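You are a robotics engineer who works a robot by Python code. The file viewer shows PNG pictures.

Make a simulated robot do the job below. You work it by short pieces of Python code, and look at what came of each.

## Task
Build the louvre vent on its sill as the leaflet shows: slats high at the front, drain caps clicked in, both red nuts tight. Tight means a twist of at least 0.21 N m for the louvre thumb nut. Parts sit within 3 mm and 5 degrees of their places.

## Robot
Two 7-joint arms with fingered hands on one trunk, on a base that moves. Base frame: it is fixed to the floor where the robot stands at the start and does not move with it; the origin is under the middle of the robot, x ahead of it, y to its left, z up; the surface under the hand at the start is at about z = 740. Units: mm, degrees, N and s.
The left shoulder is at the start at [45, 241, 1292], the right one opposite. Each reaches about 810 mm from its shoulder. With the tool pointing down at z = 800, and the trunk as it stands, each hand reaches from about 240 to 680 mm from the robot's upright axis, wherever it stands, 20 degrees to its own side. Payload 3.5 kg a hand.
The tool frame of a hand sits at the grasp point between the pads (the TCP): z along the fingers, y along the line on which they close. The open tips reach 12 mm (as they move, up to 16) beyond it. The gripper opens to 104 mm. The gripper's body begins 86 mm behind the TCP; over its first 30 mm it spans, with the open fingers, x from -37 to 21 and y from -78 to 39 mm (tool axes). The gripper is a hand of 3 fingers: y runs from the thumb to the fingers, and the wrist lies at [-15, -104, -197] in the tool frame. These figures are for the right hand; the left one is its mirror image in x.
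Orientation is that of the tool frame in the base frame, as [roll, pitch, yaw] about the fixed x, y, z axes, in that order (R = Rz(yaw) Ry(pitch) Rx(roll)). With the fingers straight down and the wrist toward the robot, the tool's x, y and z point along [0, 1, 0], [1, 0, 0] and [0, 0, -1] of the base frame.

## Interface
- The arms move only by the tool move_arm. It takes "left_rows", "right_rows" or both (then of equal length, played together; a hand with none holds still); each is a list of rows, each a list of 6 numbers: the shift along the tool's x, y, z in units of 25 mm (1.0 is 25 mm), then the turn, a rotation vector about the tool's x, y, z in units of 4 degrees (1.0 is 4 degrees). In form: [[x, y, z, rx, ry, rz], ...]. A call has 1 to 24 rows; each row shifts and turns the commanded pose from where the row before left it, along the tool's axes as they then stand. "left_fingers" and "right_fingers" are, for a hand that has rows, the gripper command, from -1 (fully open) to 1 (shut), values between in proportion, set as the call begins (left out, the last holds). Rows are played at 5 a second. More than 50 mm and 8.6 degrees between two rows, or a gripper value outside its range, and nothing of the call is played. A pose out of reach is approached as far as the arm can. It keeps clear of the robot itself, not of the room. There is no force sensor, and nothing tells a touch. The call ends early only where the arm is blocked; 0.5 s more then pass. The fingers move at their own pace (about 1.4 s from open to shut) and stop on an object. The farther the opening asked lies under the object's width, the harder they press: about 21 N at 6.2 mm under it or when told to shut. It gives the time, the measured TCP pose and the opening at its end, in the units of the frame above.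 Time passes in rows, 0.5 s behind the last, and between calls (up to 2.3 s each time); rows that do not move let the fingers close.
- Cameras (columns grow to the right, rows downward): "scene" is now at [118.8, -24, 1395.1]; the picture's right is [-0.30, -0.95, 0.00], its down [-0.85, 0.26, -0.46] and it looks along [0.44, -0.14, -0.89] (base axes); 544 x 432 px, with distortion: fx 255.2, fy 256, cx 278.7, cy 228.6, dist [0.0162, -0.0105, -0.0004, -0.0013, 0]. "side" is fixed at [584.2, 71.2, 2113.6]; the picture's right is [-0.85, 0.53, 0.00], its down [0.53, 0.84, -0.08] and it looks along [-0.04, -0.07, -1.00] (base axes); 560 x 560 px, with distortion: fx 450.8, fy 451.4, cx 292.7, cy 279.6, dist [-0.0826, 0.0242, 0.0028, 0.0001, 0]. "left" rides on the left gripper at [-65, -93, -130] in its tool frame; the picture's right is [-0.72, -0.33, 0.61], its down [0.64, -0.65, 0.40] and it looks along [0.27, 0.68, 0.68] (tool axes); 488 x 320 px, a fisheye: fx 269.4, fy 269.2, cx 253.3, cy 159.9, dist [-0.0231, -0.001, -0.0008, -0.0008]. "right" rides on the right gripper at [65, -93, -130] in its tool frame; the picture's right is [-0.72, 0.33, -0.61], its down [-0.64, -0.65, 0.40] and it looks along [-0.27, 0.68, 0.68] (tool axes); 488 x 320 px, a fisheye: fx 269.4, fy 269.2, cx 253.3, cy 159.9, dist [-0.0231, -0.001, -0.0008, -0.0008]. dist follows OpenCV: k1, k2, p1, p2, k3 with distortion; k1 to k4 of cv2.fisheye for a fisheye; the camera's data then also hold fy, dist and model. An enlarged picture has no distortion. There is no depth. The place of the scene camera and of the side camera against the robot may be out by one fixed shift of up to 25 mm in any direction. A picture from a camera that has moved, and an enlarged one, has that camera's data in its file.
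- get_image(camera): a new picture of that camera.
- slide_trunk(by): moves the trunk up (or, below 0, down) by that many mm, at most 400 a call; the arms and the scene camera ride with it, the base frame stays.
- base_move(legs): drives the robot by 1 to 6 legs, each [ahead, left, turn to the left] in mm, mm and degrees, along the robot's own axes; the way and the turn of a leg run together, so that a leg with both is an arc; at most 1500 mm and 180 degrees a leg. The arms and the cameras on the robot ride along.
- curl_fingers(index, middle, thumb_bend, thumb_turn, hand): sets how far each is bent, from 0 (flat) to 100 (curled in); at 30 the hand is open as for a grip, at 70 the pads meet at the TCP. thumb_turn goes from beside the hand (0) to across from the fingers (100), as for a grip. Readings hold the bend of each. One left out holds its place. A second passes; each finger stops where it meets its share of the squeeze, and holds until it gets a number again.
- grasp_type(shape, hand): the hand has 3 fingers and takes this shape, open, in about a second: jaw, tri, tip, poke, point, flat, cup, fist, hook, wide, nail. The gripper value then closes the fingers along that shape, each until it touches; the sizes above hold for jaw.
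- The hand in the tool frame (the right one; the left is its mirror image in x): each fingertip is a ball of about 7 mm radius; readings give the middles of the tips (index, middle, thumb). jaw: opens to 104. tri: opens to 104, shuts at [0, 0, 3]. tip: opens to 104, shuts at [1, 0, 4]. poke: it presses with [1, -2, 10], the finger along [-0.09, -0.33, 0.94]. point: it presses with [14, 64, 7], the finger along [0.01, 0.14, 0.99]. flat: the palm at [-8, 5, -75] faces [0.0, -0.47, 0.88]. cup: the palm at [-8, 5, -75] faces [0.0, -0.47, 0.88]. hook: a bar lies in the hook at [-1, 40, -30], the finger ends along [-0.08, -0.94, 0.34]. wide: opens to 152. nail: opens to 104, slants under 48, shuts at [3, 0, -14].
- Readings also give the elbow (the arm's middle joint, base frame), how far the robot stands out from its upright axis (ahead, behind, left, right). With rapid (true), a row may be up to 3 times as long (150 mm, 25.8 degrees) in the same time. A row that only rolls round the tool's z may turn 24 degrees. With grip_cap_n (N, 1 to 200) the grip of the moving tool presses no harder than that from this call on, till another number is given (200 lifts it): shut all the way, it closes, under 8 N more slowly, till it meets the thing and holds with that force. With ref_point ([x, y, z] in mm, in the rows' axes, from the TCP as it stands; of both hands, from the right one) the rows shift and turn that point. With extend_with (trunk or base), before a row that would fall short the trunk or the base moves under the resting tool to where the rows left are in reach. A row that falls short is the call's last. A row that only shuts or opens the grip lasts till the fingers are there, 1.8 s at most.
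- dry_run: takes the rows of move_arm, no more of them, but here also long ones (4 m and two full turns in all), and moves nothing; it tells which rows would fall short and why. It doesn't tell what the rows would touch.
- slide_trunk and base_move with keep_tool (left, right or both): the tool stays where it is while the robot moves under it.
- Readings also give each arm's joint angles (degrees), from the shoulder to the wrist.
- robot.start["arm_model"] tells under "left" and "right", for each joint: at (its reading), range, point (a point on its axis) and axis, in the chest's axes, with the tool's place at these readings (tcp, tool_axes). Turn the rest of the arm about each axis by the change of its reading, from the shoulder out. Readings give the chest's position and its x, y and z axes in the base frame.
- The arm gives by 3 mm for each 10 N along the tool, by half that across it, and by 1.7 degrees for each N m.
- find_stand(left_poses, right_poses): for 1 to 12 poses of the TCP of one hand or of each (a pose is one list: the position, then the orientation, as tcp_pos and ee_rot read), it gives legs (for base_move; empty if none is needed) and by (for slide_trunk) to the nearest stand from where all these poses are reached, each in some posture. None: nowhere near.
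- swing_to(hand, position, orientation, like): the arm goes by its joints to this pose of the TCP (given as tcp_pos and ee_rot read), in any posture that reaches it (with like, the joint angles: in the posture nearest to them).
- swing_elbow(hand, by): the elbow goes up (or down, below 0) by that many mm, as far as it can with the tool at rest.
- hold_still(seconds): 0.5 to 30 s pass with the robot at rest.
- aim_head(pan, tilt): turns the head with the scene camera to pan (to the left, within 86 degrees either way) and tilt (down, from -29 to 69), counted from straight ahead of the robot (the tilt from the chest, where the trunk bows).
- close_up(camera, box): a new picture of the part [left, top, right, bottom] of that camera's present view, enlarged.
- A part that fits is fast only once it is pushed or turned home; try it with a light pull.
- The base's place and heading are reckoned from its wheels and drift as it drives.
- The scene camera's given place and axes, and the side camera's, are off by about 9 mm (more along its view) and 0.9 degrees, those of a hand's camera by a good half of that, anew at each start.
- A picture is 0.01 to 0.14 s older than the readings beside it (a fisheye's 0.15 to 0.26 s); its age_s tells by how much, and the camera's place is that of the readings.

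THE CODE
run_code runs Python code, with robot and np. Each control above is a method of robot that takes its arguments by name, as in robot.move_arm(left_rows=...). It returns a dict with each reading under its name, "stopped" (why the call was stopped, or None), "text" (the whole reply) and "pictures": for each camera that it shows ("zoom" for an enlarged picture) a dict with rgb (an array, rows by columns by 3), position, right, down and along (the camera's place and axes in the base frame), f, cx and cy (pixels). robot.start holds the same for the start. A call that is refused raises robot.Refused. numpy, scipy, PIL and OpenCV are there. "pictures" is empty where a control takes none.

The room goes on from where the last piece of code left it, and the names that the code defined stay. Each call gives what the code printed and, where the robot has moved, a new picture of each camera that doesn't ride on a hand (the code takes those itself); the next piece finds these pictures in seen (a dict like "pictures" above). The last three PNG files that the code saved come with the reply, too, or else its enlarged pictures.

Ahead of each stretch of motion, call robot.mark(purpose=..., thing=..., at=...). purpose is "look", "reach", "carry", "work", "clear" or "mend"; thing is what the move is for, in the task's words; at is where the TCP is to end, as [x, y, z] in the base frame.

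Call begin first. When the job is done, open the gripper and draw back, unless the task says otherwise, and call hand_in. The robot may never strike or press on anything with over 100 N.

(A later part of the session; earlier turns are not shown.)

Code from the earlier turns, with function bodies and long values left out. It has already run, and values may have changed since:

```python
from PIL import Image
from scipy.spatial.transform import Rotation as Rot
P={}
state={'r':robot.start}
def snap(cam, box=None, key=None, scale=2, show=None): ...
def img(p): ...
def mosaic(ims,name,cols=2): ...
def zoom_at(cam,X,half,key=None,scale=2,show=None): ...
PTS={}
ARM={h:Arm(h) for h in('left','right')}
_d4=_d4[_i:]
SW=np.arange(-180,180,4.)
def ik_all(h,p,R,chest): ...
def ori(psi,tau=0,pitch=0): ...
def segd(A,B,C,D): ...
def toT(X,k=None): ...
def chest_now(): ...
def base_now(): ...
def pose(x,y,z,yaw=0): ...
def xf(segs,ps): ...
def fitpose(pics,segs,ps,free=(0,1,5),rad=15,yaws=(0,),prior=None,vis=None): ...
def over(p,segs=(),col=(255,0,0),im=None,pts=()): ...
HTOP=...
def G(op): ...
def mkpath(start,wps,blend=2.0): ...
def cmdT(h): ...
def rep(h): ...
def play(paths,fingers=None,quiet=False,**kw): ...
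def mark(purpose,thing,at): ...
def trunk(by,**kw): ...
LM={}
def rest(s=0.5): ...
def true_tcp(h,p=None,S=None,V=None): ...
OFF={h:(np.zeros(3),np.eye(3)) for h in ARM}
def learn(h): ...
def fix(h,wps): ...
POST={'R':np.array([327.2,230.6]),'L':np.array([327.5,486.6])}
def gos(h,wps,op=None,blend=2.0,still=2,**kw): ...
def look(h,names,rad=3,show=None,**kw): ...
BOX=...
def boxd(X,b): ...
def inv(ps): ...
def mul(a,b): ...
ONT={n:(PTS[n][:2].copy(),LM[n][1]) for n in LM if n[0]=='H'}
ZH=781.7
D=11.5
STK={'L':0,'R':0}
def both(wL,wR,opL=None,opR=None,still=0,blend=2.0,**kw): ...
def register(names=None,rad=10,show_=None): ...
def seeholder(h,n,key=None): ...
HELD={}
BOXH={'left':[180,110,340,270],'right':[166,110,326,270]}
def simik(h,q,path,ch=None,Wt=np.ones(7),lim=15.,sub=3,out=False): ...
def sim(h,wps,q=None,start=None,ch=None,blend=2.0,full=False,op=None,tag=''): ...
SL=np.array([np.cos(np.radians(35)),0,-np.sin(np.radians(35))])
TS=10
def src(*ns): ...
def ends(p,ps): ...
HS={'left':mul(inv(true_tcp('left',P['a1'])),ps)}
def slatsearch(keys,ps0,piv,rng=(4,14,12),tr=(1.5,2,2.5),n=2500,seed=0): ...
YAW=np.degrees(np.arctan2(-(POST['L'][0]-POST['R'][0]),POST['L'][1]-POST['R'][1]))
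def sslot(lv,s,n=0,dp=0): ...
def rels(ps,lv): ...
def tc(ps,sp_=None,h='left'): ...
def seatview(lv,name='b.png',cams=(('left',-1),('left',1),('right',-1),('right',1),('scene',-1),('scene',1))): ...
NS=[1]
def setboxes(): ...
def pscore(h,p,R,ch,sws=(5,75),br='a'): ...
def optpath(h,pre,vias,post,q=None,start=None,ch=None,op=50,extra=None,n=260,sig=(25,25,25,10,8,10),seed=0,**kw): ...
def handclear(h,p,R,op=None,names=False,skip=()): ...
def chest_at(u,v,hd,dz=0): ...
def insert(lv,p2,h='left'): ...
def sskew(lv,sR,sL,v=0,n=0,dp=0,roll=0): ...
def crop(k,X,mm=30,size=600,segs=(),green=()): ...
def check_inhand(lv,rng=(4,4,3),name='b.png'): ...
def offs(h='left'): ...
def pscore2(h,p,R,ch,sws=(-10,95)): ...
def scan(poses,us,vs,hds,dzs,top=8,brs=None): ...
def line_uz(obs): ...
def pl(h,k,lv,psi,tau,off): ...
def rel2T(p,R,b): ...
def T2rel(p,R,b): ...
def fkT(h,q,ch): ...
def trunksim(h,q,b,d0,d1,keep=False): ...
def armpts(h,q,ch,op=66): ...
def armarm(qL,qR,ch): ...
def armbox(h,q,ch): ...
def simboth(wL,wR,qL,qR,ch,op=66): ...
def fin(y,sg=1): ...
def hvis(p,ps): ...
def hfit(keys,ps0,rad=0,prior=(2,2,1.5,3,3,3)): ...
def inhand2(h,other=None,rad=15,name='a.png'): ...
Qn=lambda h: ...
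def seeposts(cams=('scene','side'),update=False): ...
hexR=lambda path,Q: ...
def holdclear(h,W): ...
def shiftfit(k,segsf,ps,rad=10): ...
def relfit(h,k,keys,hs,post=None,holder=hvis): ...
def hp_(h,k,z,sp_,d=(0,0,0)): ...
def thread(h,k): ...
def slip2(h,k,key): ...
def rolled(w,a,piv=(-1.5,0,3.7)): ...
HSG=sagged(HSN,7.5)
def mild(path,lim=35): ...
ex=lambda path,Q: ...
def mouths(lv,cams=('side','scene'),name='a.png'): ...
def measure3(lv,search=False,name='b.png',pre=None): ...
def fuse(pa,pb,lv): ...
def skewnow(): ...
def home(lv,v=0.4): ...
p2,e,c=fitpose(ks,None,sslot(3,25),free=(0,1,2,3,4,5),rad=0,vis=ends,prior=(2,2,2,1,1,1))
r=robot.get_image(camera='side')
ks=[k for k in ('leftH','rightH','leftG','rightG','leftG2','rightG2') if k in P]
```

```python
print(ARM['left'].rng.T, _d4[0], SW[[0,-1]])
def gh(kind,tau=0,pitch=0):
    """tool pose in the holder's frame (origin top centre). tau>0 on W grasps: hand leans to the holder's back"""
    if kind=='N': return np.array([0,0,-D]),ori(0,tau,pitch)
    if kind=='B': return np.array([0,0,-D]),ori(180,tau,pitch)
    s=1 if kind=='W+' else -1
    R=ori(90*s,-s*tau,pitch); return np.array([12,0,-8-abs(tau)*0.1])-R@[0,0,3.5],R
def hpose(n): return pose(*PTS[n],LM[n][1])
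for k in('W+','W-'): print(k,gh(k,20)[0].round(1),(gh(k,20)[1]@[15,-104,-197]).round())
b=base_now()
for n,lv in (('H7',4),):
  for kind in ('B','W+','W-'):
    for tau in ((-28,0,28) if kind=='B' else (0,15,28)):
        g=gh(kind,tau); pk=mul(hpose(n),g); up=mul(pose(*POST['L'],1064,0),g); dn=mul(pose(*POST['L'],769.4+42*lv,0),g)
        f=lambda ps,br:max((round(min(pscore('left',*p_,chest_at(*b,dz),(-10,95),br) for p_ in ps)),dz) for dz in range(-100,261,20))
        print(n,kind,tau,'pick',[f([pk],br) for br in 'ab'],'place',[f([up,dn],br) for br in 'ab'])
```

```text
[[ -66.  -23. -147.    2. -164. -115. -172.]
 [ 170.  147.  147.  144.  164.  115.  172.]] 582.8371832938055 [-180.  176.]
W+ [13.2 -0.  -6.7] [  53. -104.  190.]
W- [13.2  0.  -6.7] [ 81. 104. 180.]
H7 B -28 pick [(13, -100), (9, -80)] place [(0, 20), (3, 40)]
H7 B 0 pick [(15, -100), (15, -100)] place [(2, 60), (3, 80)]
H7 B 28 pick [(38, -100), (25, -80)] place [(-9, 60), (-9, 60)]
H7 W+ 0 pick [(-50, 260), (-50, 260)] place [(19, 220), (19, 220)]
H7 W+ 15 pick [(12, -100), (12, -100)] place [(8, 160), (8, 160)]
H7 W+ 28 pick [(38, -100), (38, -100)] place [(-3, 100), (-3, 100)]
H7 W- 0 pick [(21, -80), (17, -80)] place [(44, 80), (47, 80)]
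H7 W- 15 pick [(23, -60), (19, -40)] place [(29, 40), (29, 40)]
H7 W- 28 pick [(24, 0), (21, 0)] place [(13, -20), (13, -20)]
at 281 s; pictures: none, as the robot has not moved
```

```python
NS[0]=3; setboxes()
def table(h,ps,b,dzs,br='a',sws=(0,20,40,60,80)):
    for dz in dzs:
        ch=chest_at(*b,dz); s=ik_all(h,np.array(ps[0],float),ps[1],ch)
        if s is None: print(dz,'far'); continue
        o=[]
        for sw in sws:
            i=np.argmin(abs(SW-sw)); q=s['q'+br][i]; pc=min(segd(s['el'][i][None],s['wr'][None],np.r_[POST[k],771],np.r_[POST[k],1012])[0]-53 for k in POST)
            o.append(f"{q.round().astype(int).tolist()} m{s['m'+br][i]:.0f} p{pc:.0f}")
        print(dz,round(s['L']),' | '.join(o))
for tau in (15,22):
    g=gh('W-',tau); pk=mul(hpose('H7'),g); up=mul(pose(*POST['L'],1064,0),g); dn=mul(pose(*POST['L'],769.4+42*4,0),g)
    print('tau',tau,'pick',handclear('left',*pk,40,True)); table('left',pk,b,(-80,-40,0,20),sws=(0,20,40,60))
    print('up'); table('left',up,b,(20,60,100),sws=(0,20,40,60)); print('down',handclear('left',*dn,22,True)); table('left',dn,b,(20,60,100),sws=(0,20,40,60))
g=gh('B',28); print('right'); 
for nm,ps in (('pick',mul(hpose('H2'),g)),('up',mul(pose(*POST['R'],1064,0),g)),('down',mul(pose(*POST['R'],769.4+168,0),g))):
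    print(nm,handclear('right',*ps,52,True)); table('right',ps,b,(-40,20,60,100,140),sws=(0,20,40,60))
```

```text
tau 15 pick {'H7': -1}
-80 523 [38, -7, -5, 64, -40, -79, 92] m16 p27 | [40, 3, -22, 64, -24, -85, 101] m26 p13 | [45, 11, -40, 64, -8, -88, 112] m27 p-1 | [53, 18, -59, 64, 8, -88, 123] m27 p-13
-40 553 [40, -7, -5, 48, -42, -70, 100] m16 p27 | [42, 1, -23, 48, -26, -75, 107] m24 p17 | [46, 7, -42, 48, -9, -77, 115] m30 p6 | [53, 12, -61, 48, 7, -78, 124] m35 p-3
0 far
20 far
up
20 518 [54, 11, 4, 66, 49, -134, -77] m-19 p140 | [54, 21, -13, 66, 70, -124, -69] m-9 p158 | [59, 31, -33, 66, 88, -113, -67] m2 p179 | [68, 38, -55, 66, 104, -102, -68] m13 p197
60 531 [51, 10, 4, 60, 44, -129, -84] m-14 p160 | [52, 20, -14, 60, 65, -120, -76] m-5 p173 | [56, 29, -33, 60, 84, -111, -73] m4 p189 | [64, 35, -55, 60, 101, -100, -74] m15 p203
100 547 [50, 10, 4, 52, 40, -123, -90] m-8 p180 | [51, 18, -14, 52, 61, -116, -84] m-1 p188 | [54, 26, -34, 52, 80, -107, -80] m8 p198 | [61, 32, -55, 52, 98, -98, -80] m17 p207
down {'postL': 4, 'louvre': 9, 'stackL': 20}
20 549 [48, 10, 5, 51, 38, -118, -94] m-3 p75 | [48, 18, -14, 51, 59, -111, -88] m4 p85 | [52, 25, -33, 51, 78, -103, -84] m12 p95 | [58, 31, -55, 51, 96, -94, -84] m21 p103
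60 570 [51, 9, 4, 35, 35, -108, -101] m7 p92 | [51, 15, -15, 35, 55, -104, -97] m11 p96 | [54, 20, -35, 35, 75, -98, -94] m17 p101 | [58, 24, -56, 35, 94, -92, -94] m23 p105
100 far
tau 22 pick {'louvre': 12, 'stackL': 21, 'H7': -1}
-80 509 [33, -6, -6, 70, -40, -74, 96] m17 p26 | [35, 4, -22, 70, -26, -80, 106] m27 p14 | [41, 14, -40, 70, -11, -84, 117] m31 p1 | [50, 21, -59, 70, 4, -85, 129] m30 p-10
-40 539 [34, -6, -5, 56, -42, -66, 103] m17 p25 | [37, 2, -23, 56, -28, -71, 111] m25 p17 | [41, 10, -41, 56, -13, -75, 121] m33 p7 | [49, 16, -61, 56, 2, -76, 131] m39 p-2
0 571 [40, -7, -4, 34, -47, -56, 114] m16 p25 | [42, -1, -23, 34, -31, -59, 119] m22 p20 | [45, 4, -43, 34, -15, -62, 126] m27 p15 | [49, 7, -62, 34, 1, -63, 133] m30 p11
20 far
up
20 540 [58, 10, 3, 55, 46, -135, -77] m-20 p141 | [59, 19, -15, 55, 68, -127, -70] m-12 p155 | [63, 27, -35, 55, 87, -117, -68] m-2 p172 | [70, 33, -57, 55, 104, -108, -69] m7 p189
60 554 [57, 10, 3, 48, 41, -129, -84] m-14 p163 | [58, 17, -16, 48, 63, -122, -78] m-7 p172 | [61, 24, -36, 48, 82, -114, -75] m1 p184 | [67, 30, -57, 48, 100, -106, -75] m9 p196
100 570 [58, 9, 3, 35, 36, -121, -92] m-6 p186 | [58, 15, -17, 35, 57, -116, -87] m-1 p190 | [61, 20, -37, 35, 77, -110, -84] m5 p196 | [66, 24, -58, 35, 97, -104, -84] m11 p202
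down {'postL': 4, 'louvre': 7, 'stackL': 18}
20 572 [56, 9, 3, 33, 35, -116, -96] m-1 p80 | [57, 15, -17, 33, 56, -111, -91] m4 p85 | [59, 20, -37, 33, 76, -106, -89] m9 p91 | [64, 23, -57, 33, 95, -100, -88] m15 p98
60 far
100 far
right
pick {'H2': -2, 'H3': 22}
-40 434 [5, -5, -13, 95, -8, -51, -37] m18 p100 | [10, 8, -27, 95, -7, -53, -18] m31 p100 | [18, 20, -43, 95, -5, -54, 1] m43 p100 | [31, 28, -62, 95, -3, -56, 19] m49 p100
20 487 [7, -5, -12, 78, -9, -38, -36] m18 p100 | [11, 6, -28, 78, -9, -40, -15] m29 p100 | [18, 16, -45, 78, -9, -42, 5] m39 p100 | [29, 23, -65, 78, -8, -44, 24] m46 p100
60 521 [10, -6, -11, 64, -10, -28, -34] m17 p100 | [14, 4, -28, 64, -13, -30, -11] m27 p100 | [20, 12, -46, 64, -14, -33, 9] m35 p100 | [29, 18, -66, 64, -13, -35, 28] m41 p100
100 557 [16, -7, -10, 46, -15, -16, -28] m16 p100 | [18, 0, -29, 46, -21, -19, -2] m23 p100 | [23, 6, -47, 46, -23, -22, 19] m29 p100 | [29, 10, -67, 46, -22, -25, 38] m33 p100
140 far
up {}
-40 461 [50, -18, -8, 87, 58, -142, -115] m-27 p125 | [53, -5, -22, 87, 78, -129, -107] m-14 p151 | [59, 6, -37, 87, 93, -115, -106] m0 p178 | [69, 16, -54, 87, 106, -101, -108] m14 p197
20 480 [43, -16, -9, 80, 50, -136, -128] m-21 p152 | [47, -4, -24, 80, 70, -125, -120] m-10 p170 | [53, 7, -40, 80, 87, -111, -117] m4 p189 | [63, 15, -57, 80, 101, -98, -118] m17 p202
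60 494 [40, -14, -9, 75, 45, -132, -136] m-17 p168 | [44, -3, -25, 75, 66, -121, -127] m-6 p182 | [50, 7, -41, 75, 83, -109, -123] m6 p196 | [59, 14, -59, 75, 99, -96, -124] m19 p204
100 512 [38, -14, -9, 69, 41, -126, -143] m-11 p182 | [42, -3, -26, 69, 62, -117, -135] m-2 p191 | [48, 6, -43, 69, 80, -106, -131] m9 p200 | [56, 12, -61, 69, 96, -94, -130] m21 p205
140 531 [38, -13, -9, 60, 38, -120, -150] m-5 p194 | [41, -4, -26, 60, 59, -112, -142] m3 p199 | [46, 4, -44, 60, 77, -103, -138] m12 p204 | [54, 10, -62, 60, 94, -92, -137] m23 p205
down {'postR': 8, 'louvre': 9, 'stackR': 17}
-40 482 [38, -14, -10, 80, 43, -131, -137] m-16 p82 | [42, -3, -25, 80, 64, -120, -128] m-5 p96 | [48, 8, -41, 80, 81, -108, -123] m7 p106 | [58, 16, -59, 80, 96, -94, -123] m21 p109
20 516 [36, -13, -10, 67, 38, -122, -148] m-7 p93 | [39, -3, -26, 67, 59, -113, -140] m2 p102 | [45, 6, -43, 67, 76, -103, -135] m12 p107 | [54, 12, -62, 67, 93, -91, -134] m24 p109
60 539 [37, -13, -9, 56, 36, -114, -155] m1 p100 | [39, -4, -27, 56, 56, -107, -148] m8 p105 | [45, 3, -45, 56, 74, -99, -143] m16 p108 | [52, 8, -63, 56, 92, -89, -142] m26 p109
100 564 [40, -13, -8, 41, 33, -105, -162] m10 p106 | [42, -6, -27, 41, 53, -100, -157] m15 p108 | [46, -1, -46, 41, 72, -94, -153] m19 p109 | [51, 3, -64, 41, 91, -87, -152] m20 p109
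140 far
at 281 s; pictures: none, as the robot has not moved
```

```python
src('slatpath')
for lv in (4,5):
    us=424.3+34*(lv-1)
    print('slat',lv,'pick'); table('left',((us,329.7,809),ori(0,TS)),b,(-80,-40,0,20,40),sws=(20,40,60,80))
    print('mouth'); table('left',mul(sslot(lv,-50,10),inv(HSG)),b,(0,20,60,100,140),sws=(20,40,60,80))
    print('home'); table('left',mul(sslot(lv,25),inv(HSG)),b,(0,20,60,100,140),sws=(20,40,60,80))
```

```text
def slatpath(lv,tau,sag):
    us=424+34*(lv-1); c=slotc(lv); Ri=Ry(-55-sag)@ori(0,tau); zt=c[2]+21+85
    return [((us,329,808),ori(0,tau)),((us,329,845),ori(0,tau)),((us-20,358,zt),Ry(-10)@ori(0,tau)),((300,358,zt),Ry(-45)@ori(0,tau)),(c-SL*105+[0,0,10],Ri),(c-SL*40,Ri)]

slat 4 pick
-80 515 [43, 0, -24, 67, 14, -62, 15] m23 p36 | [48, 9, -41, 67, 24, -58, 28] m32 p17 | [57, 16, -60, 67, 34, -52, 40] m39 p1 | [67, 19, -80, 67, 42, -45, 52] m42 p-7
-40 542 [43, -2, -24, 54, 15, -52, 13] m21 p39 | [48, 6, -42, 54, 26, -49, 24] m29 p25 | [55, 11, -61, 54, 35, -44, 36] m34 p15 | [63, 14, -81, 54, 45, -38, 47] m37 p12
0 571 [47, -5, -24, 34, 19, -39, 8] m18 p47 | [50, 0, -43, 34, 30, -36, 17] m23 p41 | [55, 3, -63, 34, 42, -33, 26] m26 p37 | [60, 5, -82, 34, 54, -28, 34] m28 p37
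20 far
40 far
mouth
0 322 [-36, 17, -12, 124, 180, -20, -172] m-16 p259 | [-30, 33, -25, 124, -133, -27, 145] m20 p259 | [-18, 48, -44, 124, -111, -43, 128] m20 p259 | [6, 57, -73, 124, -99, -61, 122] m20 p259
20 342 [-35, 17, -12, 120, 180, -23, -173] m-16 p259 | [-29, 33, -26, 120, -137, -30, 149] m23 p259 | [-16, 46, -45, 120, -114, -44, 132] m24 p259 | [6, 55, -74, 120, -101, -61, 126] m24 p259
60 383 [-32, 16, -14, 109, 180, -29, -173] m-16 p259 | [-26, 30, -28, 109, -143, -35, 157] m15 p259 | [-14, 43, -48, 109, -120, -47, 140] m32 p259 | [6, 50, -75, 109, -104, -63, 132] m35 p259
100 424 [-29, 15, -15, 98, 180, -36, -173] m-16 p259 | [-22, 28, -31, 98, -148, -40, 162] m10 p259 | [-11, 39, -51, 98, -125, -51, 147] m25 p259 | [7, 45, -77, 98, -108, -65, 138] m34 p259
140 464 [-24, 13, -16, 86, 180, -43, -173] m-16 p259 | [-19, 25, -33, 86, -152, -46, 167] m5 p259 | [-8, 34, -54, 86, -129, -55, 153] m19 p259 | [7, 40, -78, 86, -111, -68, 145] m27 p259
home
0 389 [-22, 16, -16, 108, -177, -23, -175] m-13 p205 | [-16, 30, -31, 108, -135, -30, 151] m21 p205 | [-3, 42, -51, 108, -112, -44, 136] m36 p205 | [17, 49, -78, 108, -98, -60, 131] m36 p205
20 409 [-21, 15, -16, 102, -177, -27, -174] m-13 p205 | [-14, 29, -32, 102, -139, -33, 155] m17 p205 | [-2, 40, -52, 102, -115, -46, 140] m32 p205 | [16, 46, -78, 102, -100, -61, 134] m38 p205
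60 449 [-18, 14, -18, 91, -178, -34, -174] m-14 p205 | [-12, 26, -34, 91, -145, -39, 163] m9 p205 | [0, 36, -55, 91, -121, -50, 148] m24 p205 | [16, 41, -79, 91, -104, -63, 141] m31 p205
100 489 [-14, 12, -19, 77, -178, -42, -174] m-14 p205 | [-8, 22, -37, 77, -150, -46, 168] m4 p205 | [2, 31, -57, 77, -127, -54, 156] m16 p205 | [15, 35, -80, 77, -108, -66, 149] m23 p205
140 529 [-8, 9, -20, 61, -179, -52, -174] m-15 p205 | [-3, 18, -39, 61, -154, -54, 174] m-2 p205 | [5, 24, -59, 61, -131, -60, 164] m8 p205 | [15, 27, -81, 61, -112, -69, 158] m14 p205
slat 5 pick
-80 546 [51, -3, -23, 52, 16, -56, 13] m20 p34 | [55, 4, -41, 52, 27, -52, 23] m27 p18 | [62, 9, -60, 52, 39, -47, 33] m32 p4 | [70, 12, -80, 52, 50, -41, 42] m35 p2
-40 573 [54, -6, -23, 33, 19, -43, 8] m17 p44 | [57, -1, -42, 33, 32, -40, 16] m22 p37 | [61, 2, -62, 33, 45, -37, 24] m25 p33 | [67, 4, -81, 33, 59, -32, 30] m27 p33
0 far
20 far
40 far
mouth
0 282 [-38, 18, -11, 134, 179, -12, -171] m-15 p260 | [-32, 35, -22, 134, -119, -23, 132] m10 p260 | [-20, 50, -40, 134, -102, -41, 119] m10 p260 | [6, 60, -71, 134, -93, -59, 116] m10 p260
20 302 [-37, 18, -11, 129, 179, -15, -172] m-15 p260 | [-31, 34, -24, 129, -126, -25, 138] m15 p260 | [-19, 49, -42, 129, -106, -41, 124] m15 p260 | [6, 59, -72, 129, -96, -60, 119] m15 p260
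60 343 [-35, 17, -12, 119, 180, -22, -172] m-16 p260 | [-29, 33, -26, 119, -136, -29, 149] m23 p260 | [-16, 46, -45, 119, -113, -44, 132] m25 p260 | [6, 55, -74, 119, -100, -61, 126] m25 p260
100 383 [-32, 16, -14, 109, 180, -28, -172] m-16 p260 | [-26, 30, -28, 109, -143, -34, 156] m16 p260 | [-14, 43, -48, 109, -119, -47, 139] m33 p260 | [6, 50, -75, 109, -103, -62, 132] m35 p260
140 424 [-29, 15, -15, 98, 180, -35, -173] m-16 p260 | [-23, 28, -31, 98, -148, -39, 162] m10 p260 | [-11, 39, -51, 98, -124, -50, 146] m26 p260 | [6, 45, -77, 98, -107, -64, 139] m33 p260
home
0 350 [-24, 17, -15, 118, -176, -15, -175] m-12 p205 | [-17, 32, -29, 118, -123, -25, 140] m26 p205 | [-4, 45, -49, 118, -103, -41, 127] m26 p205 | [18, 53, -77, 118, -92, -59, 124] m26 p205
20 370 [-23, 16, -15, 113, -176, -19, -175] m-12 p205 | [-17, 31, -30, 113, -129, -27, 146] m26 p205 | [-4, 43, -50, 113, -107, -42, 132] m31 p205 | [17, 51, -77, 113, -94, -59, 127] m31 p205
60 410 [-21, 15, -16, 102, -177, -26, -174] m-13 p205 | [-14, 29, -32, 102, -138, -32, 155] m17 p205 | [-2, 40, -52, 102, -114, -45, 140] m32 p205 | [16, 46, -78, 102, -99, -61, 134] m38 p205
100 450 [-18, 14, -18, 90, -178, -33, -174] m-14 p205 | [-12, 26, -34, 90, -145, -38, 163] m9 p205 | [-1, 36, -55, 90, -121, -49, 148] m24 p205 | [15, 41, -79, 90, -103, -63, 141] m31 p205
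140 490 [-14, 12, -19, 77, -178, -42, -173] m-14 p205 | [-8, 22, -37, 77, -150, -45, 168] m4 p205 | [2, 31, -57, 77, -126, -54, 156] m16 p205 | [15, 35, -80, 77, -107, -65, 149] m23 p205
at 281 s; pictures: none, as the robot has not moved
```

```python
gL=gh('W-',13); gR=gh('B',28)
def hp3(h,n,k,g,lv): return [(h,*mul(hpose(n),g)),(h,*mul(pose(*POST[k],1064,0),g)),(h,*mul(pose(*POST[k],769.4+42*lv,0),g))]
PS=hp3('left','H7','L',gL,4)+hp3('right','H2','R',gR,4)
PSs=[('left',(526.3,329.7,809),ori(0,TS)),('left',*mul(sslot(4,-52,15),inv(HSG))),('left',*mul(sslot(4,25),inv(HSG)))]
def sc_(bb,dz):
    ch=chest_at(*bb,dz); return [round(pscore(*x,ch,(0,70),'a')) for x in PS]+[round(pscore(*x,ch,(45,85),'a')) for x in PSs]
for dz in(-40,-20,0,20): print(dz,sc_(b,dz))
res=[]
for u in(-80,-60,-40,-20):
    for v in (100,130,160):
        for hd in (0,10,20):
            for dz in (-20,20,60):
                s=sc_((u,v,hd),dz); res.append((min(s),u,v,hd,dz,s))
res.sort(key=lambda r:-r[0]); [print(r) for r in res[:10]];
```

```text
-40 [22, 17, 24, 49, 20, 26, 25, 9, 26]
-20 [21, 17, 25, 52, 20, 27, 30, 14, 31]
0 [-50, 18, 25, 50, 21, 27, 22, 19, 36]
20 [-50, 19, 26, 48, 22, 28, -50, 23, 38]
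(23, -20, 160, 0, 60, [27, 27, 34, 36, 23, 24, 30, 30, 35])
(21, -20, 160, 10, 20, [23, 22, 29, 51, 26, 32, 27, 21, 37])
(20, -20, 130, 0, 20, [30, 23, 30, 36, 22, 22, 20, 21, 34])
(19, -40, 130, 0, 20, [29, 22, 29, 34, 20, 19, 25, 21, 34])
(19, -40, 160, 0, 20, [26, 24, 31, 39, 20, 25, 19, 20, 36])
(19, -40, 160, 0, 60, [19, 26, 33, 34, 21, 21, 35, 30, 34])
(19, -20, 130, 10, 20, [26, 19, 26, 46, 27, 33, 33, 21, 33])
(18, -60, 160, 0, 20, [27, 24, 30, 37, 18, 22, 25, 21, 37])
(18, -40, 160, 10, 20, [18, 21, 28, 50, 25, 31, 32, 21, 39])
(18, -20, 130, 0, 60, [30, 24, 31, 31, 24, 18, 35, 31, 28])
at 281 s; pictures: none, as the robot has not moved
```

```python
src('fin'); print(np.round(fin(19),1).tolist())
def gW(tau=13,x=9.5,z=-9.3,s=-1):
    R=ori(90*s,-s*tau); return np.array([x,0,z])-R@[0,0,3.7],R
gL=gW(); f=np.array(fin(19)); a,b_=f[0]; n_=np.cross(b_-a,[0,1,0]); n_/=np.linalg.norm(n_)*np.sign(n_[2])
for t in ([-5,18,4],[10.8,18,4],[0,-18,3]):
    X=gL[0]+gL[1]@t; print(X.round(1),'to fin',round((X-a)@n_-7,1))
c,Rc=cmdT('left'); pk=mul(hpose('H7'),gL); pre=(pk[0]+[0,0,92],pk[1]); print(pk[0],pre[0])
w0=[(c-SL*55,Rc,22)]
for vias in ([(250,362,985,10,10,45),(380,430,965,55,-5,15)],[(255,365,990,5,10,50),(400,440,950,60,-8,12)]):
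    W,qe=optpath('left',w0,vias,[(*pre,35)],op=40,n=220)
    sim('left',W,op=40)
```

```text
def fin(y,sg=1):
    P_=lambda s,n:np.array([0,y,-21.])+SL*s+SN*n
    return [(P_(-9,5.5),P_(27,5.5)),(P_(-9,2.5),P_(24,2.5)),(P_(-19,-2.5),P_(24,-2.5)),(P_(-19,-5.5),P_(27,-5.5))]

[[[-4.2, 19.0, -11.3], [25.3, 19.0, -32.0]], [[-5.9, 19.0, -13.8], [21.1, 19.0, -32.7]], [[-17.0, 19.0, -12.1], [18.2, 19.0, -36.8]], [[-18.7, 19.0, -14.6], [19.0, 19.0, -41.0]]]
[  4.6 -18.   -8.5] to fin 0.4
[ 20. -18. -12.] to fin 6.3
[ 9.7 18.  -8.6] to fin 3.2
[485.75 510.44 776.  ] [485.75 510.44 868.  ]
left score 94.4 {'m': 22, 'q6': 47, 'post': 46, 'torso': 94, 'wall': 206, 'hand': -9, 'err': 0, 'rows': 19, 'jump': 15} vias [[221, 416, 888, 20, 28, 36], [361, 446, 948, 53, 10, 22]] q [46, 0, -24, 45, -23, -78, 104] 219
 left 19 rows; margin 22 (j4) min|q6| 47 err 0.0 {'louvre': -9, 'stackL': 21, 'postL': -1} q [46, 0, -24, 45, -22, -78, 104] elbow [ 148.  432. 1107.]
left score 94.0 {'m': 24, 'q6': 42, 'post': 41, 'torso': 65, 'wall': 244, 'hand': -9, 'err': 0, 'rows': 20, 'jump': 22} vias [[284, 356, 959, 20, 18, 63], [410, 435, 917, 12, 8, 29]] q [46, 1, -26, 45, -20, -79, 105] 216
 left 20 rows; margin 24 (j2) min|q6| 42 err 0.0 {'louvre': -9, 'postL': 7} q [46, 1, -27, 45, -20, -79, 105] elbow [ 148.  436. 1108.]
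at 281 s; pictures: none, as the robot has not moved
```

```python
gL=gW(15,11.3,-8.3)
for t in ([-5,18,4],[10.8,18,4],[0,-18,3]):
    X=gL[0]+gL[1]@t; print(X.round(1),'to fin',round((X-a)@n_-7,1))
pk=mul(hpose('H7'),gL); pre=(pk[0]+[0,0,92],pk[1])
st=(c-SL*55,Rc); q0=simik('left',state['r']['left_joint angles'],mkpath((c,Rc),[(*st,22)],1.0)); print(st[0],q0.round(),handclear('left',*st,24,True))
out=[]
for sd,vias in enumerate(([(270,365,985,15,10,45),(390,440,955,55,-5,15)],[(284, 356, 959, 20, 18, 63), (410, 435, 930, 32, 0, 25)],[(330,390,985,35,5,35)])):
    W,qe=optpath('left',[],vias,[(*pre,35)],q=q0,start=st,op=40,n=260,seed=sd); out.append(W)
    sim('left',W,op=40,q=q0,start=st)
```

```text
[  6.4 -18.   -7.3] to fin 2.4
[ 21.7 -18.  -11.4] to fin 7.8
[11.5 18.  -7.6] to fin 5.0
[251.18 359.43 928.04] [  -4.   42.  -60.  101. -116.  -57.  139.] {'louvre': 26}
left score 5.6 {'m': 24, 'q6': 47, 'post': 40, 'torso': 93, 'wall': 238, 'hand': 23, 'err': 0, 'rows': 16, 'jump': 14} vias [[328, 375, 1029, 35, 41, 54], [430, 417, 928, 53, 32, 9]] q [44, 3, -28, 50, -19, -79, 107] 228
 left 16 rows; margin 24 (j4) min|q6| 47 err 0.0 {'louvre': 23, 'postL': 25} q [44, 3, -29, 50, -19, -79, 107] elbow [ 139.  443. 1100.]
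left score 6.8 {'m': 22, 'q6': 46, 'post': 43, 'torso': 95, 'wall': 230, 'hand': 22, 'err': 0, 'rows': 20, 'jump': 18} vias [[307, 387, 1005, 18, 25, 64], [420, 483, 999, 14, -17, 29]] q [43, -1, -20, 50, -27, -78, 103] 204
 left 20 rows; margin 23 (j2) min|q6| 46 err 0.0 {'louvre': 23, 'postL': 22} q [43, 0, -20, 50, -26, -78, 103] elbow [ 137.  429. 1096.]
left score 8.8 {'m': 17, 'q6': 50, 'post': 48, 'torso': 40, 'wall': 241, 'hand': 20, 'err': 0, 'rows': 18, 'jump': 14} vias [[315, 342, 985, 43, 10, 15]] q [41, -6, -7, 50, -38, -74, 97] 223
 left 18 rows; margin 17 (j4) min|q6| 50 err 0.0 {'louvre': 20} q [41, -6, -8, 50, -37, -75, 98] elbow [ 136.  406. 1093.]
at 281 s; pictures: none, as the robot has not moved
```

```python
WL1=out[0]; ch=chest_at(*b,-20)
qL=simik('left',q0,mkpath(st,WL1)); qL=trunksim('left',qL,b,20,-20); qL=sim('left',[pk],q=qL,ch=ch,op=40,tag='descend')
qR=trunksim('right',np.array(state['r']['right_joint angles']),b,20,-20); pkR=mul(hpose('H2'),gR); qR=sim('right',[pkR],q=qR,ch=ch,op=60,tag='descend')
def held_extra(h,g):
    gg=np.array([(x,y,z) for x in(-27,0,26) for y in(-19,0,19) for z in(-42,0)]); gi=inv(g); X0=gg@gi[1].T+gi[0]
    def f(path,Q):
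        o=99
        for p,R in path[2:]:
            X=X0@R.T+p
            o=min(o,*[boxd(X,((POST[k][0]-6,POST[k][1]-6,769),(POST[k][0]+6,POST[k][1]+6,1012))).min()+8 for k in POST],*[boxd(X,BOX[k]).min() for k in('slats','louvre','leaflet')])
        return o
    return f
lpL=mul(pose(*POST['L'],1068,YAW),gL); lpR=mul(pose(*POST['R'],1068,YAW),gR)
state['skip']=['H7','H2']
WL2,qeL=optpath('left',[(pk[0]+[0,0,45],pk[1],25)],[(450,480,960,70,10,5),(390,480,1085,0,0,10),(350,486,1085,-60,10,5)],[(*lpL,25)],q=qL,start=pk,ch=ch,op=22,extra=held_extra('left',gL),n=300)
WR2,qeR=optpath('right',[(pkR[0]+[0,0,45],pkR[1],25)],[(420,200,1078,95,38,12),(345,230,1064,165,28,0)],[(*lpR,25)],q=qR,start=pkR,ch=ch,op=52,extra=held_extra('right',gR),n=300)
simboth(WL2,WR2,qL,qR,ch,op=40); state['skip']=[]
```

```text
descend left 4 rows; margin 24 (j2) min|q6| 70 err 0.0 {'H7': -1, 'armL': 12} q [46, 1, -30, 37, -21, -70, 113] elbow [ 152.  434. 1061.]
descend right 3 rows; margin 33 (j2) min|q6| 49 err 0.0 {'H2': 0, 'H3': 19} q [11, 10, -30, 90, -8, -49, -14] elbow [ 85. -94. 977.]
left score 11.8 {'m': 21, 'q6': 27, 'post': 18, 'torso': 151, 'wall': 116, 'hand': 23, 'err': 0, 'rows': 30, 'jump': 22, 'extra': 22} vias [[413, 409, 940, 60, 31, 15], [475, 452, 963, 20, 6, 31], [390, 501, 1162, -65, -37, 16]] q [86, 45, -79, 71, 122, -94, -67] 157
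right score 7.0 {'m': 25, 'q6': 30, 'post': 105, 'torso': 109, 'wall': 916, 'hand': 22, 'err': 0, 'rows': 21, 'jump': 16, 'extra': 22} vias [[425, 241, 1025, 129, 57, 10], [316, 263, 1061, 164, 43, -1]] q [76, 20, -69, 85, 115, -90, -114] 205
 left 30 rows; margin 20 (j6) min|q6| 27 err 0.0 {'armL': 13, 'postL': 23} q [86, 45, -78, 71, 122, -95, -67] elbow [ 130.  636. 1240.]
 right 21 rows; margin 24 (j6) min|q6| 30 err 0.0 {'H3': 26, 'postR': 23} q [76, 20, -68, 85, 115, -91, -114] elbow [ 310.  -96. 1186.]
  arm-arm [216, 206, 157, 109, 80, 57, 73, 98, 137, 217, 220, 219, 210, 198, 185] end 183 {'llouvre': 35}
at 281 s; pictures: none, as the robot has not moved
```

```python
ex=lambda path,Q: 22-max(0,-Q[-1][0][2]-14)*0.9
out=[]
for sd,vias in enumerate(([(310,365,1000,30,20,45),(420,420,935,55,15,10)],[(300,360,990,35,12,35),(410,430,940,65,10,8)])):
    W,qe=optpath('left',[],vias,[(*pre,35)],q=q0,start=st,op=40,n=300,seed=sd+3,extra=ex); out.append(W)
    q_=sim('left',W,op=40,q=q0,start=st); q_=trunksim('left',q_,b,20,-20); sim('left',[pk],q=q_,ch=ch,op=40,tag='descend')
simboth(out[0],None,q0,np.array(state['r']['right_joint angles']),chest_now(),op=50);
```

```text
left score 6.5 {'m': 20, 'q6': 51, 'post': 45, 'torso': 58, 'wall': 240, 'hand': 21, 'err': 0, 'rows': 15, 'jump': 14, 'extra': 22} vias [[307, 365, 1000, 32, 21, 45], [420, 469, 935, 55, 15, 18]] q [42, -3, -13, 50, -33, -76, 100] 272
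 left 15 rows; margin 20 (j4) min|q6| 51 err 0.0 {'louvre': 21, 'postL': 21} q [42, -3, -14, 50, -32, -76, 100] elbow [ 136.  417. 1094.]
descend left 4 rows; margin 19 (j2) min|q6| 67 err 0.0 {'H7': -1, 'armL': 22} q [44, -4, -15, 37, -34, -67, 108] elbow [ 149.  416. 1056.]
left score 8.2 {'m': 17, 'q6': 50, 'post': 48, 'torso': 36, 'wall': 241, 'hand': 21, 'err': 0, 'rows': 18, 'jump': 13, 'extra': 22} vias [[295, 353, 958, 45, 8, 12], [413, 462, 953, 62, 13, 18]] q [41, -6, -8, 50, -37, -75, 98] 190
 left 18 rows; margin 18 (j2) min|q6| 51 err 0.0 {'louvre': 21} q [42, -5, -8, 50, -37, -75, 98] elbow [ 136.  407. 1093.]
descend left 4 rows; margin 17 (j2) min|q6| 66 err 0.0 {'H7': -1, 'armL': 25} q [44, -6, -9, 37, -39, -66, 106] elbow [ 149.  409. 1056.]
 left 15 rows; margin 20 (j4) min|q6| 51 err 0.0 {'louvre': 21, 'postL': 21} q [42, -3, -14, 50, -32, -76, 100] elbow [ 136.  417. 1094.]
  arm-arm [214, 194, 167, 158, 180, 200, 225, 232] end 232 {}
at 281 s; pictures: none, as the robot has not moved
```

```python
WL1=out[0]
mark('clear','slat',st[0])
play({'left':[(c,Rc)]*2+mkpath((c,Rc),[(*st,22)],1.0)},{'left':G(24)})
mark('reach','holder',pre[0])
gos('left',WL1,op=40,still=2); state['op']=40
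print(state['r']['left_joint angles'],toT(state['r']['left_elbow']))
look('left',['H7','Ht','H10'] if False else ['H7'],show='b.png')
seatview(3,'a.png',cams=(('scene',-1),('scene',1),('side',-1),('side',1)))
```

```text
left t=283.5 tcp [249.7  360.73 926.5 ] off cmd [-1.48  1.3  -1.54] [-0.    0.12 -0.08] open 23.9 q [-4, 43, -60, 101, -116, -57, 139] elbow [-121.  582. 1075.] chest z 1312.7
left t=287.0 tcp [482.77 511.27 869.5 ] off cmd [-1.06  0.74  0.53] [-0.1 -0.1 -0.1] open 39.3 q [44, 3, -27, 51, -20, -79, 106] elbow [ 138.  444. 1099.] chest z 1312.6
[43.5, 2.8, -26.9, 50.8, -20.2, -79.2, 105.7] [ 137.89  443.76 1098.7 ]
left {'H7': ([0.7, -0.5], np.float64(5.8), 'ok')}
at 287 s; pictures: scene, side, b.png, a.png
```

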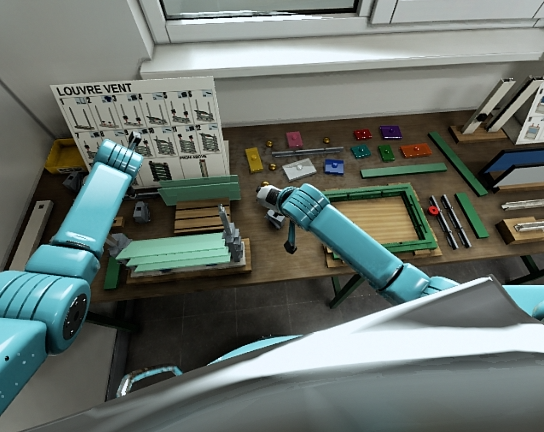

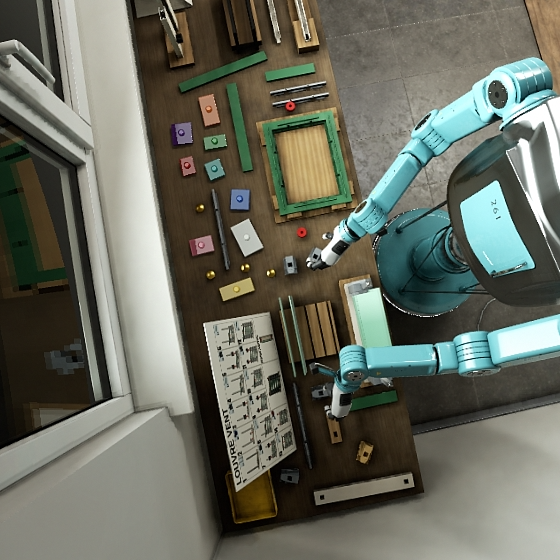

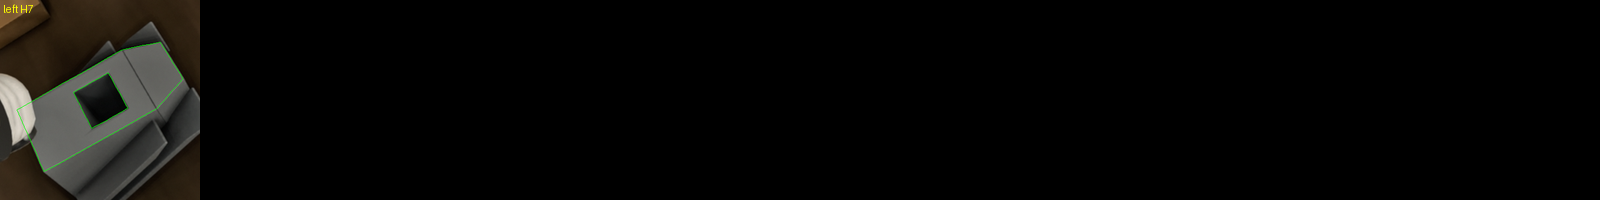

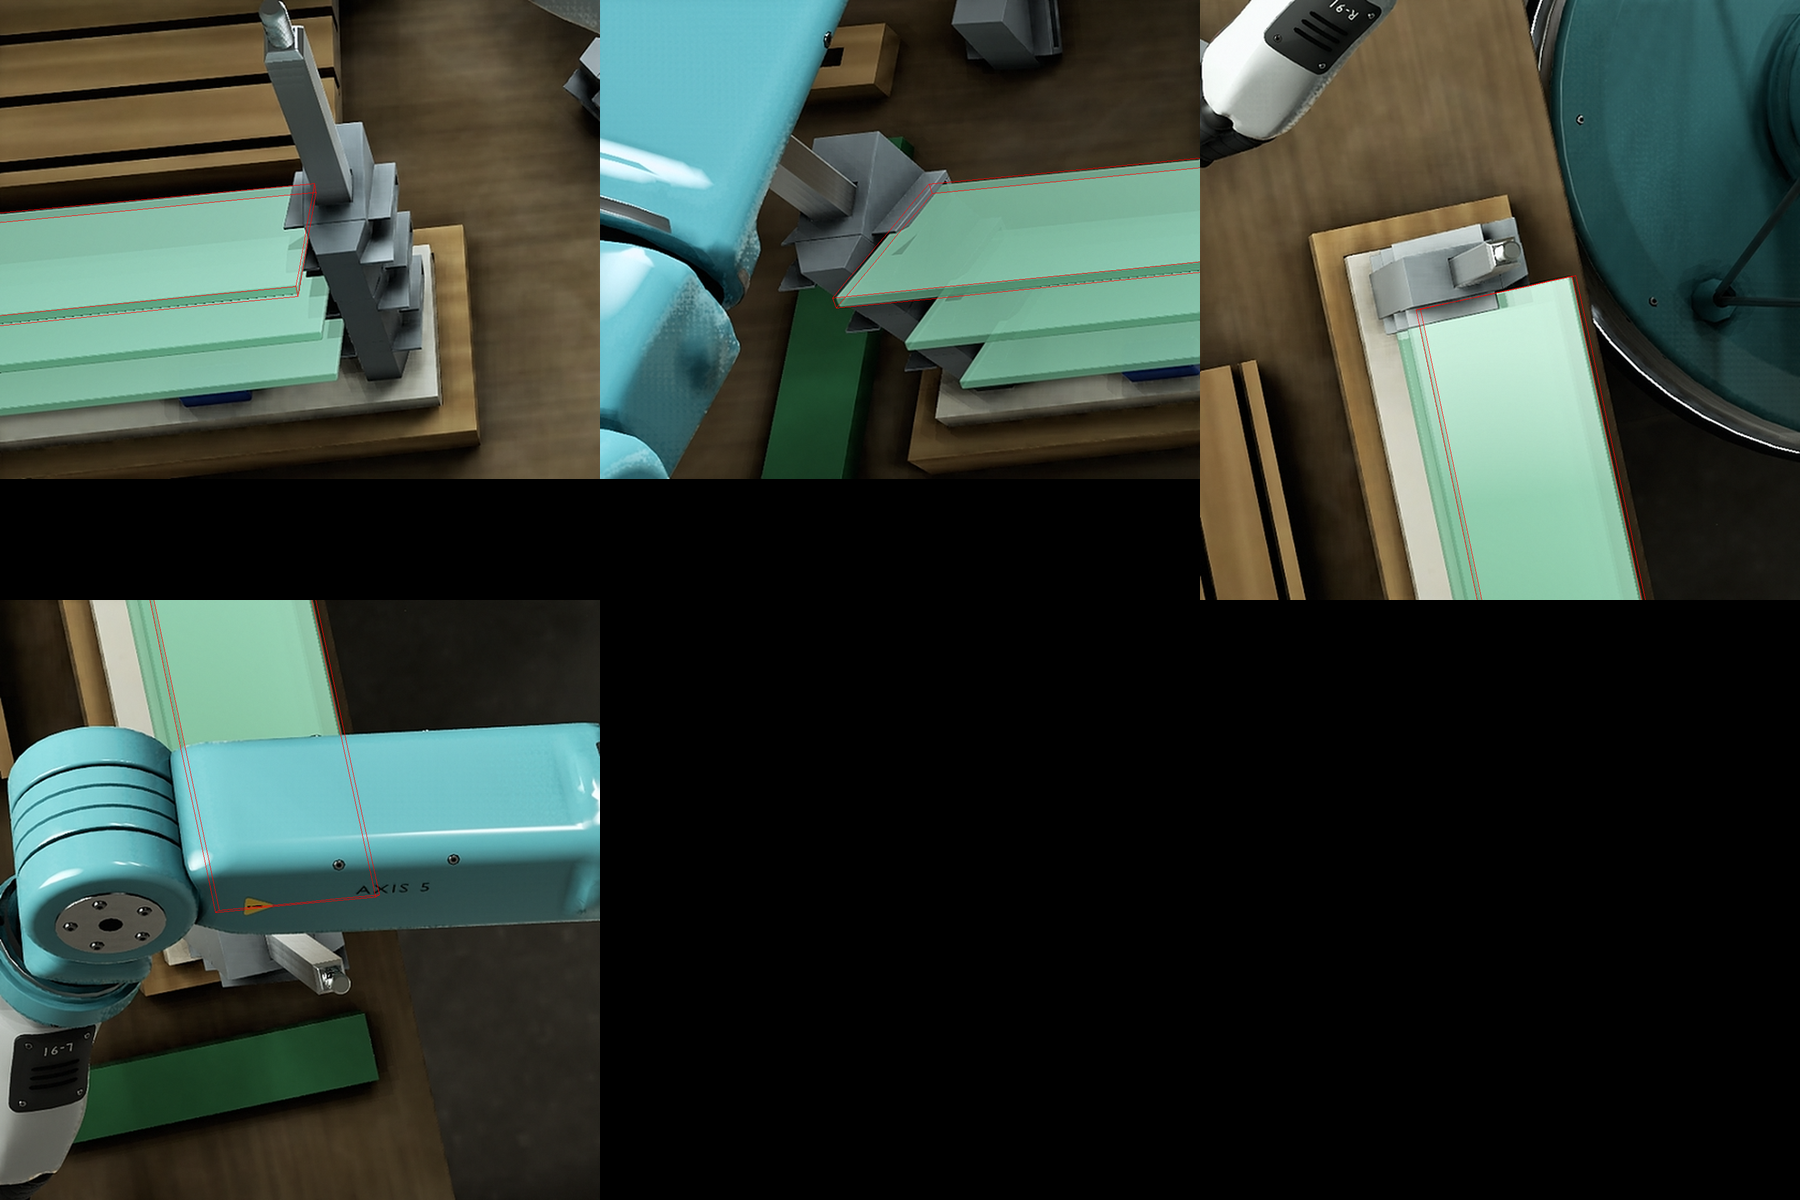

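```python
q_=trunksim('left',np.array(state['r']['left_joint angles']),b,20,-20); sim('left',[pk],q=q_,ch=ch,op=40,tag='descend')
mark('reach','holder',pk[0]+[0,0,52])
trunk(-40); rest(0.5)
for h in ARM: rep(h)
look('left',['H7']); look('right',['H2','H3'])
psL=seeholder('left','H7'); psR=seeholder('right','H2'); learn('left'); learn('right')
mosaic([over('leftH',xf(HTOP,psL)).resize((700,700)),over('rightH',xf(HTOP,psR)).resize((700,700))],'a.png',2)
```

```text
descend left 4 rows; margin 23 (j2) min|q6| 69 err 0.0 {'armL': 13, 'H7': -1} q [46, 0, -28, 37, -22, -69, 112] elbow [ 152.  431. 1060.]
trunk None [15.8, 167.0, 1272.1] [0.9807, -0.1784, -0.0804] [-367.0, 387.0]
left t=288.6 tcp [483.86 510.93 828.5 ] off cmd [ 0.16 -0.15 -0.5 ] [ 0.1  -0.    0.03] open 39.3 q [40, -5, -8, 54, -37, -76, 96] elbow [ 132.  409. 1043.] chest z 1272.1
right t=288.6 tcp [421.73 101.   806.3 ] off cmd [-0.81  0.45  0.8 ] [0. 0. 0.] open 65.5 q [10, 13, -30, 100, -5, -56, -14] elbow [  82. -114.  975.] chest z 1272.1
left {'H7': ([1.4, -1.2], np.float64(4.7), 'ok')}
right {'H2': ([0.2, -0.1], np.float64(25.8), 'ok'), 'H3': ([1.0, -0.0], np.float64(2.2), 'BAD')}
left H7 seen at [ 0.01 -0.13  0.  ] -0.5 0.14 122
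right H2 seen at [-0.06  0.01  0.  ] 0.4 0.06 148
left true-cmd [-1.62  0.58 -0.88] [0.05 0.04 0.03]
right true-cmd [-1.43  0.67  0.09] [ 0.04  0.06 -0.07]
at 289 s; pictures: scene, side, a.png
```

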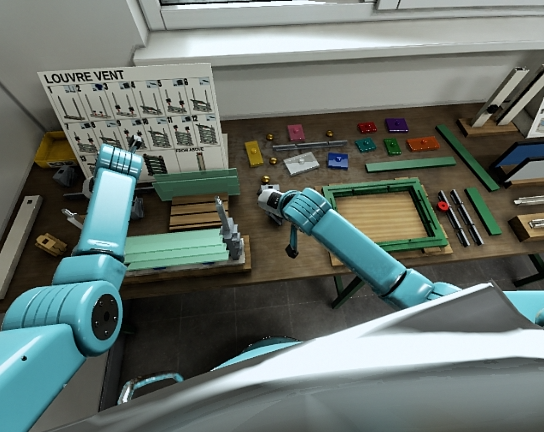

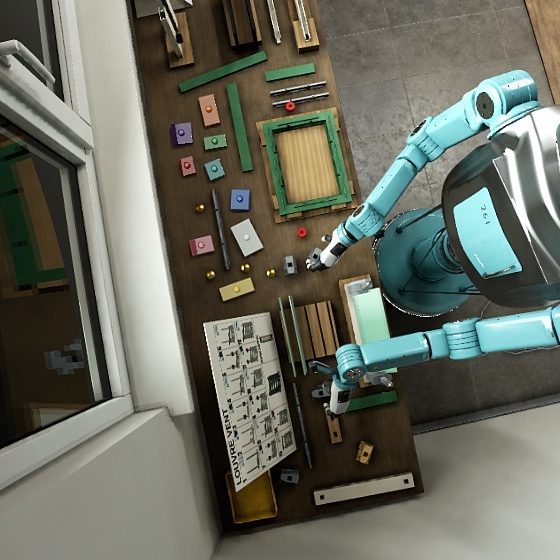

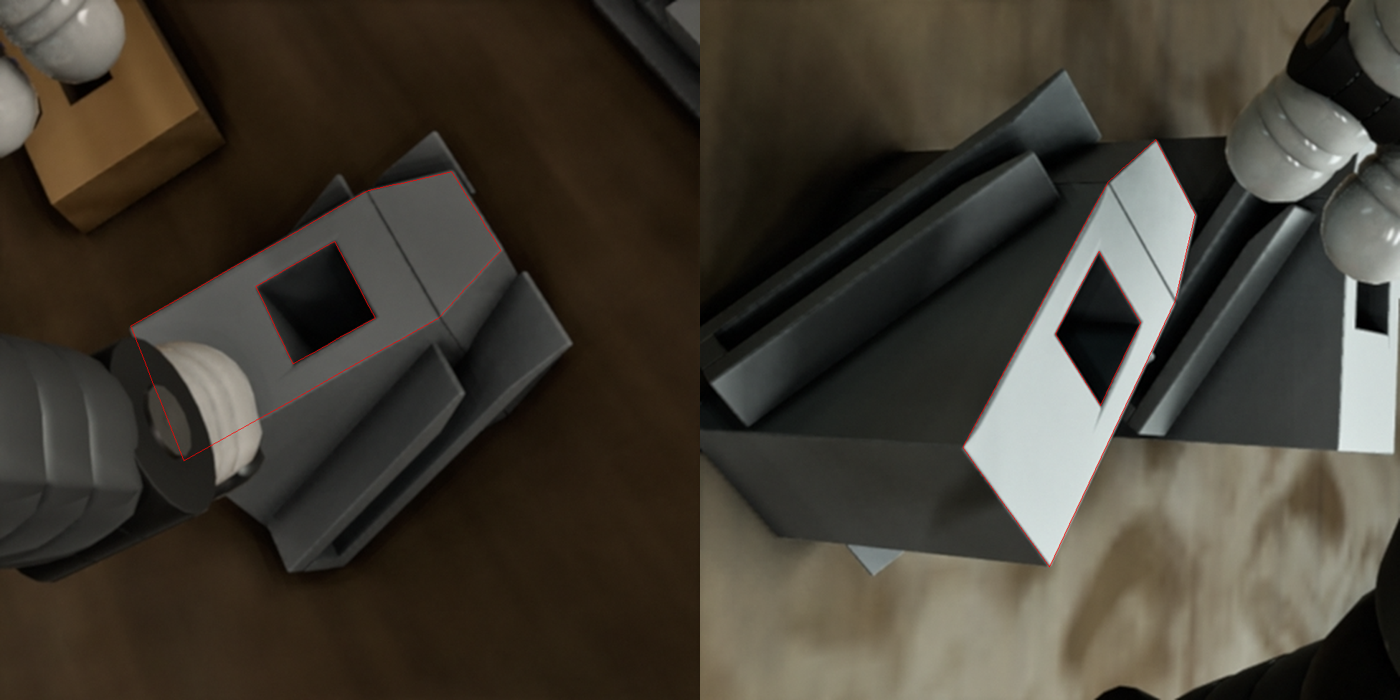

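```python
gR=gh('B',28); m=gR[0]+gR[1]@[-2.9,0,3.7]; print(m, inv(HELD['right'])[0])
gR=(gR[0]-[0,m[1]*0.93,0],gR[1]); print(gR[0])
pkL=mul(psL,gL); pkR=mul(psR,gR)
wL=fix('left',[(pkL[0]+[0,0,20],pkL[1],20),(*pkL,10)]); wR=fix('right',[(pkR[0]+[0,0,28],pkR[1],12),(*pkR,10)])
state['skip']=['H7','H2']; sim('left',wL,op=40); sim('right',wR,op=66); state['skip']=[]
mark('reach','holder',pkL[0])
both(wL,wR,still=1,blend=1.5)
p=snap('left',BOXH['left'],'leftG0',2); p2=snap('right',BOXH['right'],'rightG0',2)
psL2=hfit(['leftG0'],psL,6); psR2=hfit(['rightG0'],psR,6)
for h,ps,p_ in (('left',psL2,p),('right',psR2,p2)):
    t=true_tcp(h,p_); T_=mul(inv(ps),t); print(h,'tips in holder frame',[(T_[0]+T_[1]@x).round(1) for x in np.array(state['r'][h+'_fingertips'])])
mosaic([over('leftG0',xf(HTOP,psL2)).resize((700,700)),over('rightG0',xf(HTOP,psR2)).resize((700,700))],'a.png',2)
```

```text
[  0.     4.3  -13.41] [ -1.4   -4.69 -12.05]
[  0.   -4.  -11.5]
 left 6 rows; margin 18 (j2) min|q6| 66 err 0.0 {'armL': 24} q [44, -5, -9, 37, -38, -66, 106] elbow [ 150.  409. 1057.]
 right 7 rows; margin 33 (j2) min|q6| 49 err 0.0 {'H3': 20} q [12, 10, -31, 90, -7, -49, -13] elbow [ 86. -97. 976.]
left t=290.2 tcp [486.35 509.41 777.  ] off cmd [ 0.89 -0.53 -0.85] [ 0.04 -0.16  0.1 ] open 39.3 q [46, -1, -25, 36, -25, -68, 111] elbow [ 154.  428. 1064.] chest z 1272.5
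right t=290.2 tcp [427.23 113.73 770.2 ] off cmd [-1.22  1.    0.08] [-0.02 -0.01 -0.33] open 65.5 q [13, 12, -34, 90, -8, -50, -9] elbow [  92. -106.  983.] chest z 1272.5
['leftG0'] shift [ 1.55 -1.37 -0.5 ] turn [0.89 0.28 0.46] 0.09 190
['rightG0'] shift [ 0.11  0.36 -0.9 ] turn [-0.11 -0.41 -0.06] 0.09 265
left tips in holder frame [array([  4.9, -27.9,  -6.8]), array([ 22.1, -27.1, -11.3]), array([12.1, 26.6, -7.2])]
right tips in holder frame [array([-39.9,  -6.8, -16.5]), array([-40.1,   7.6,  -8.7]), array([ 41.4,  -2.9, -13.3])]
at 290 s; pictures: scene, side, a.png
```

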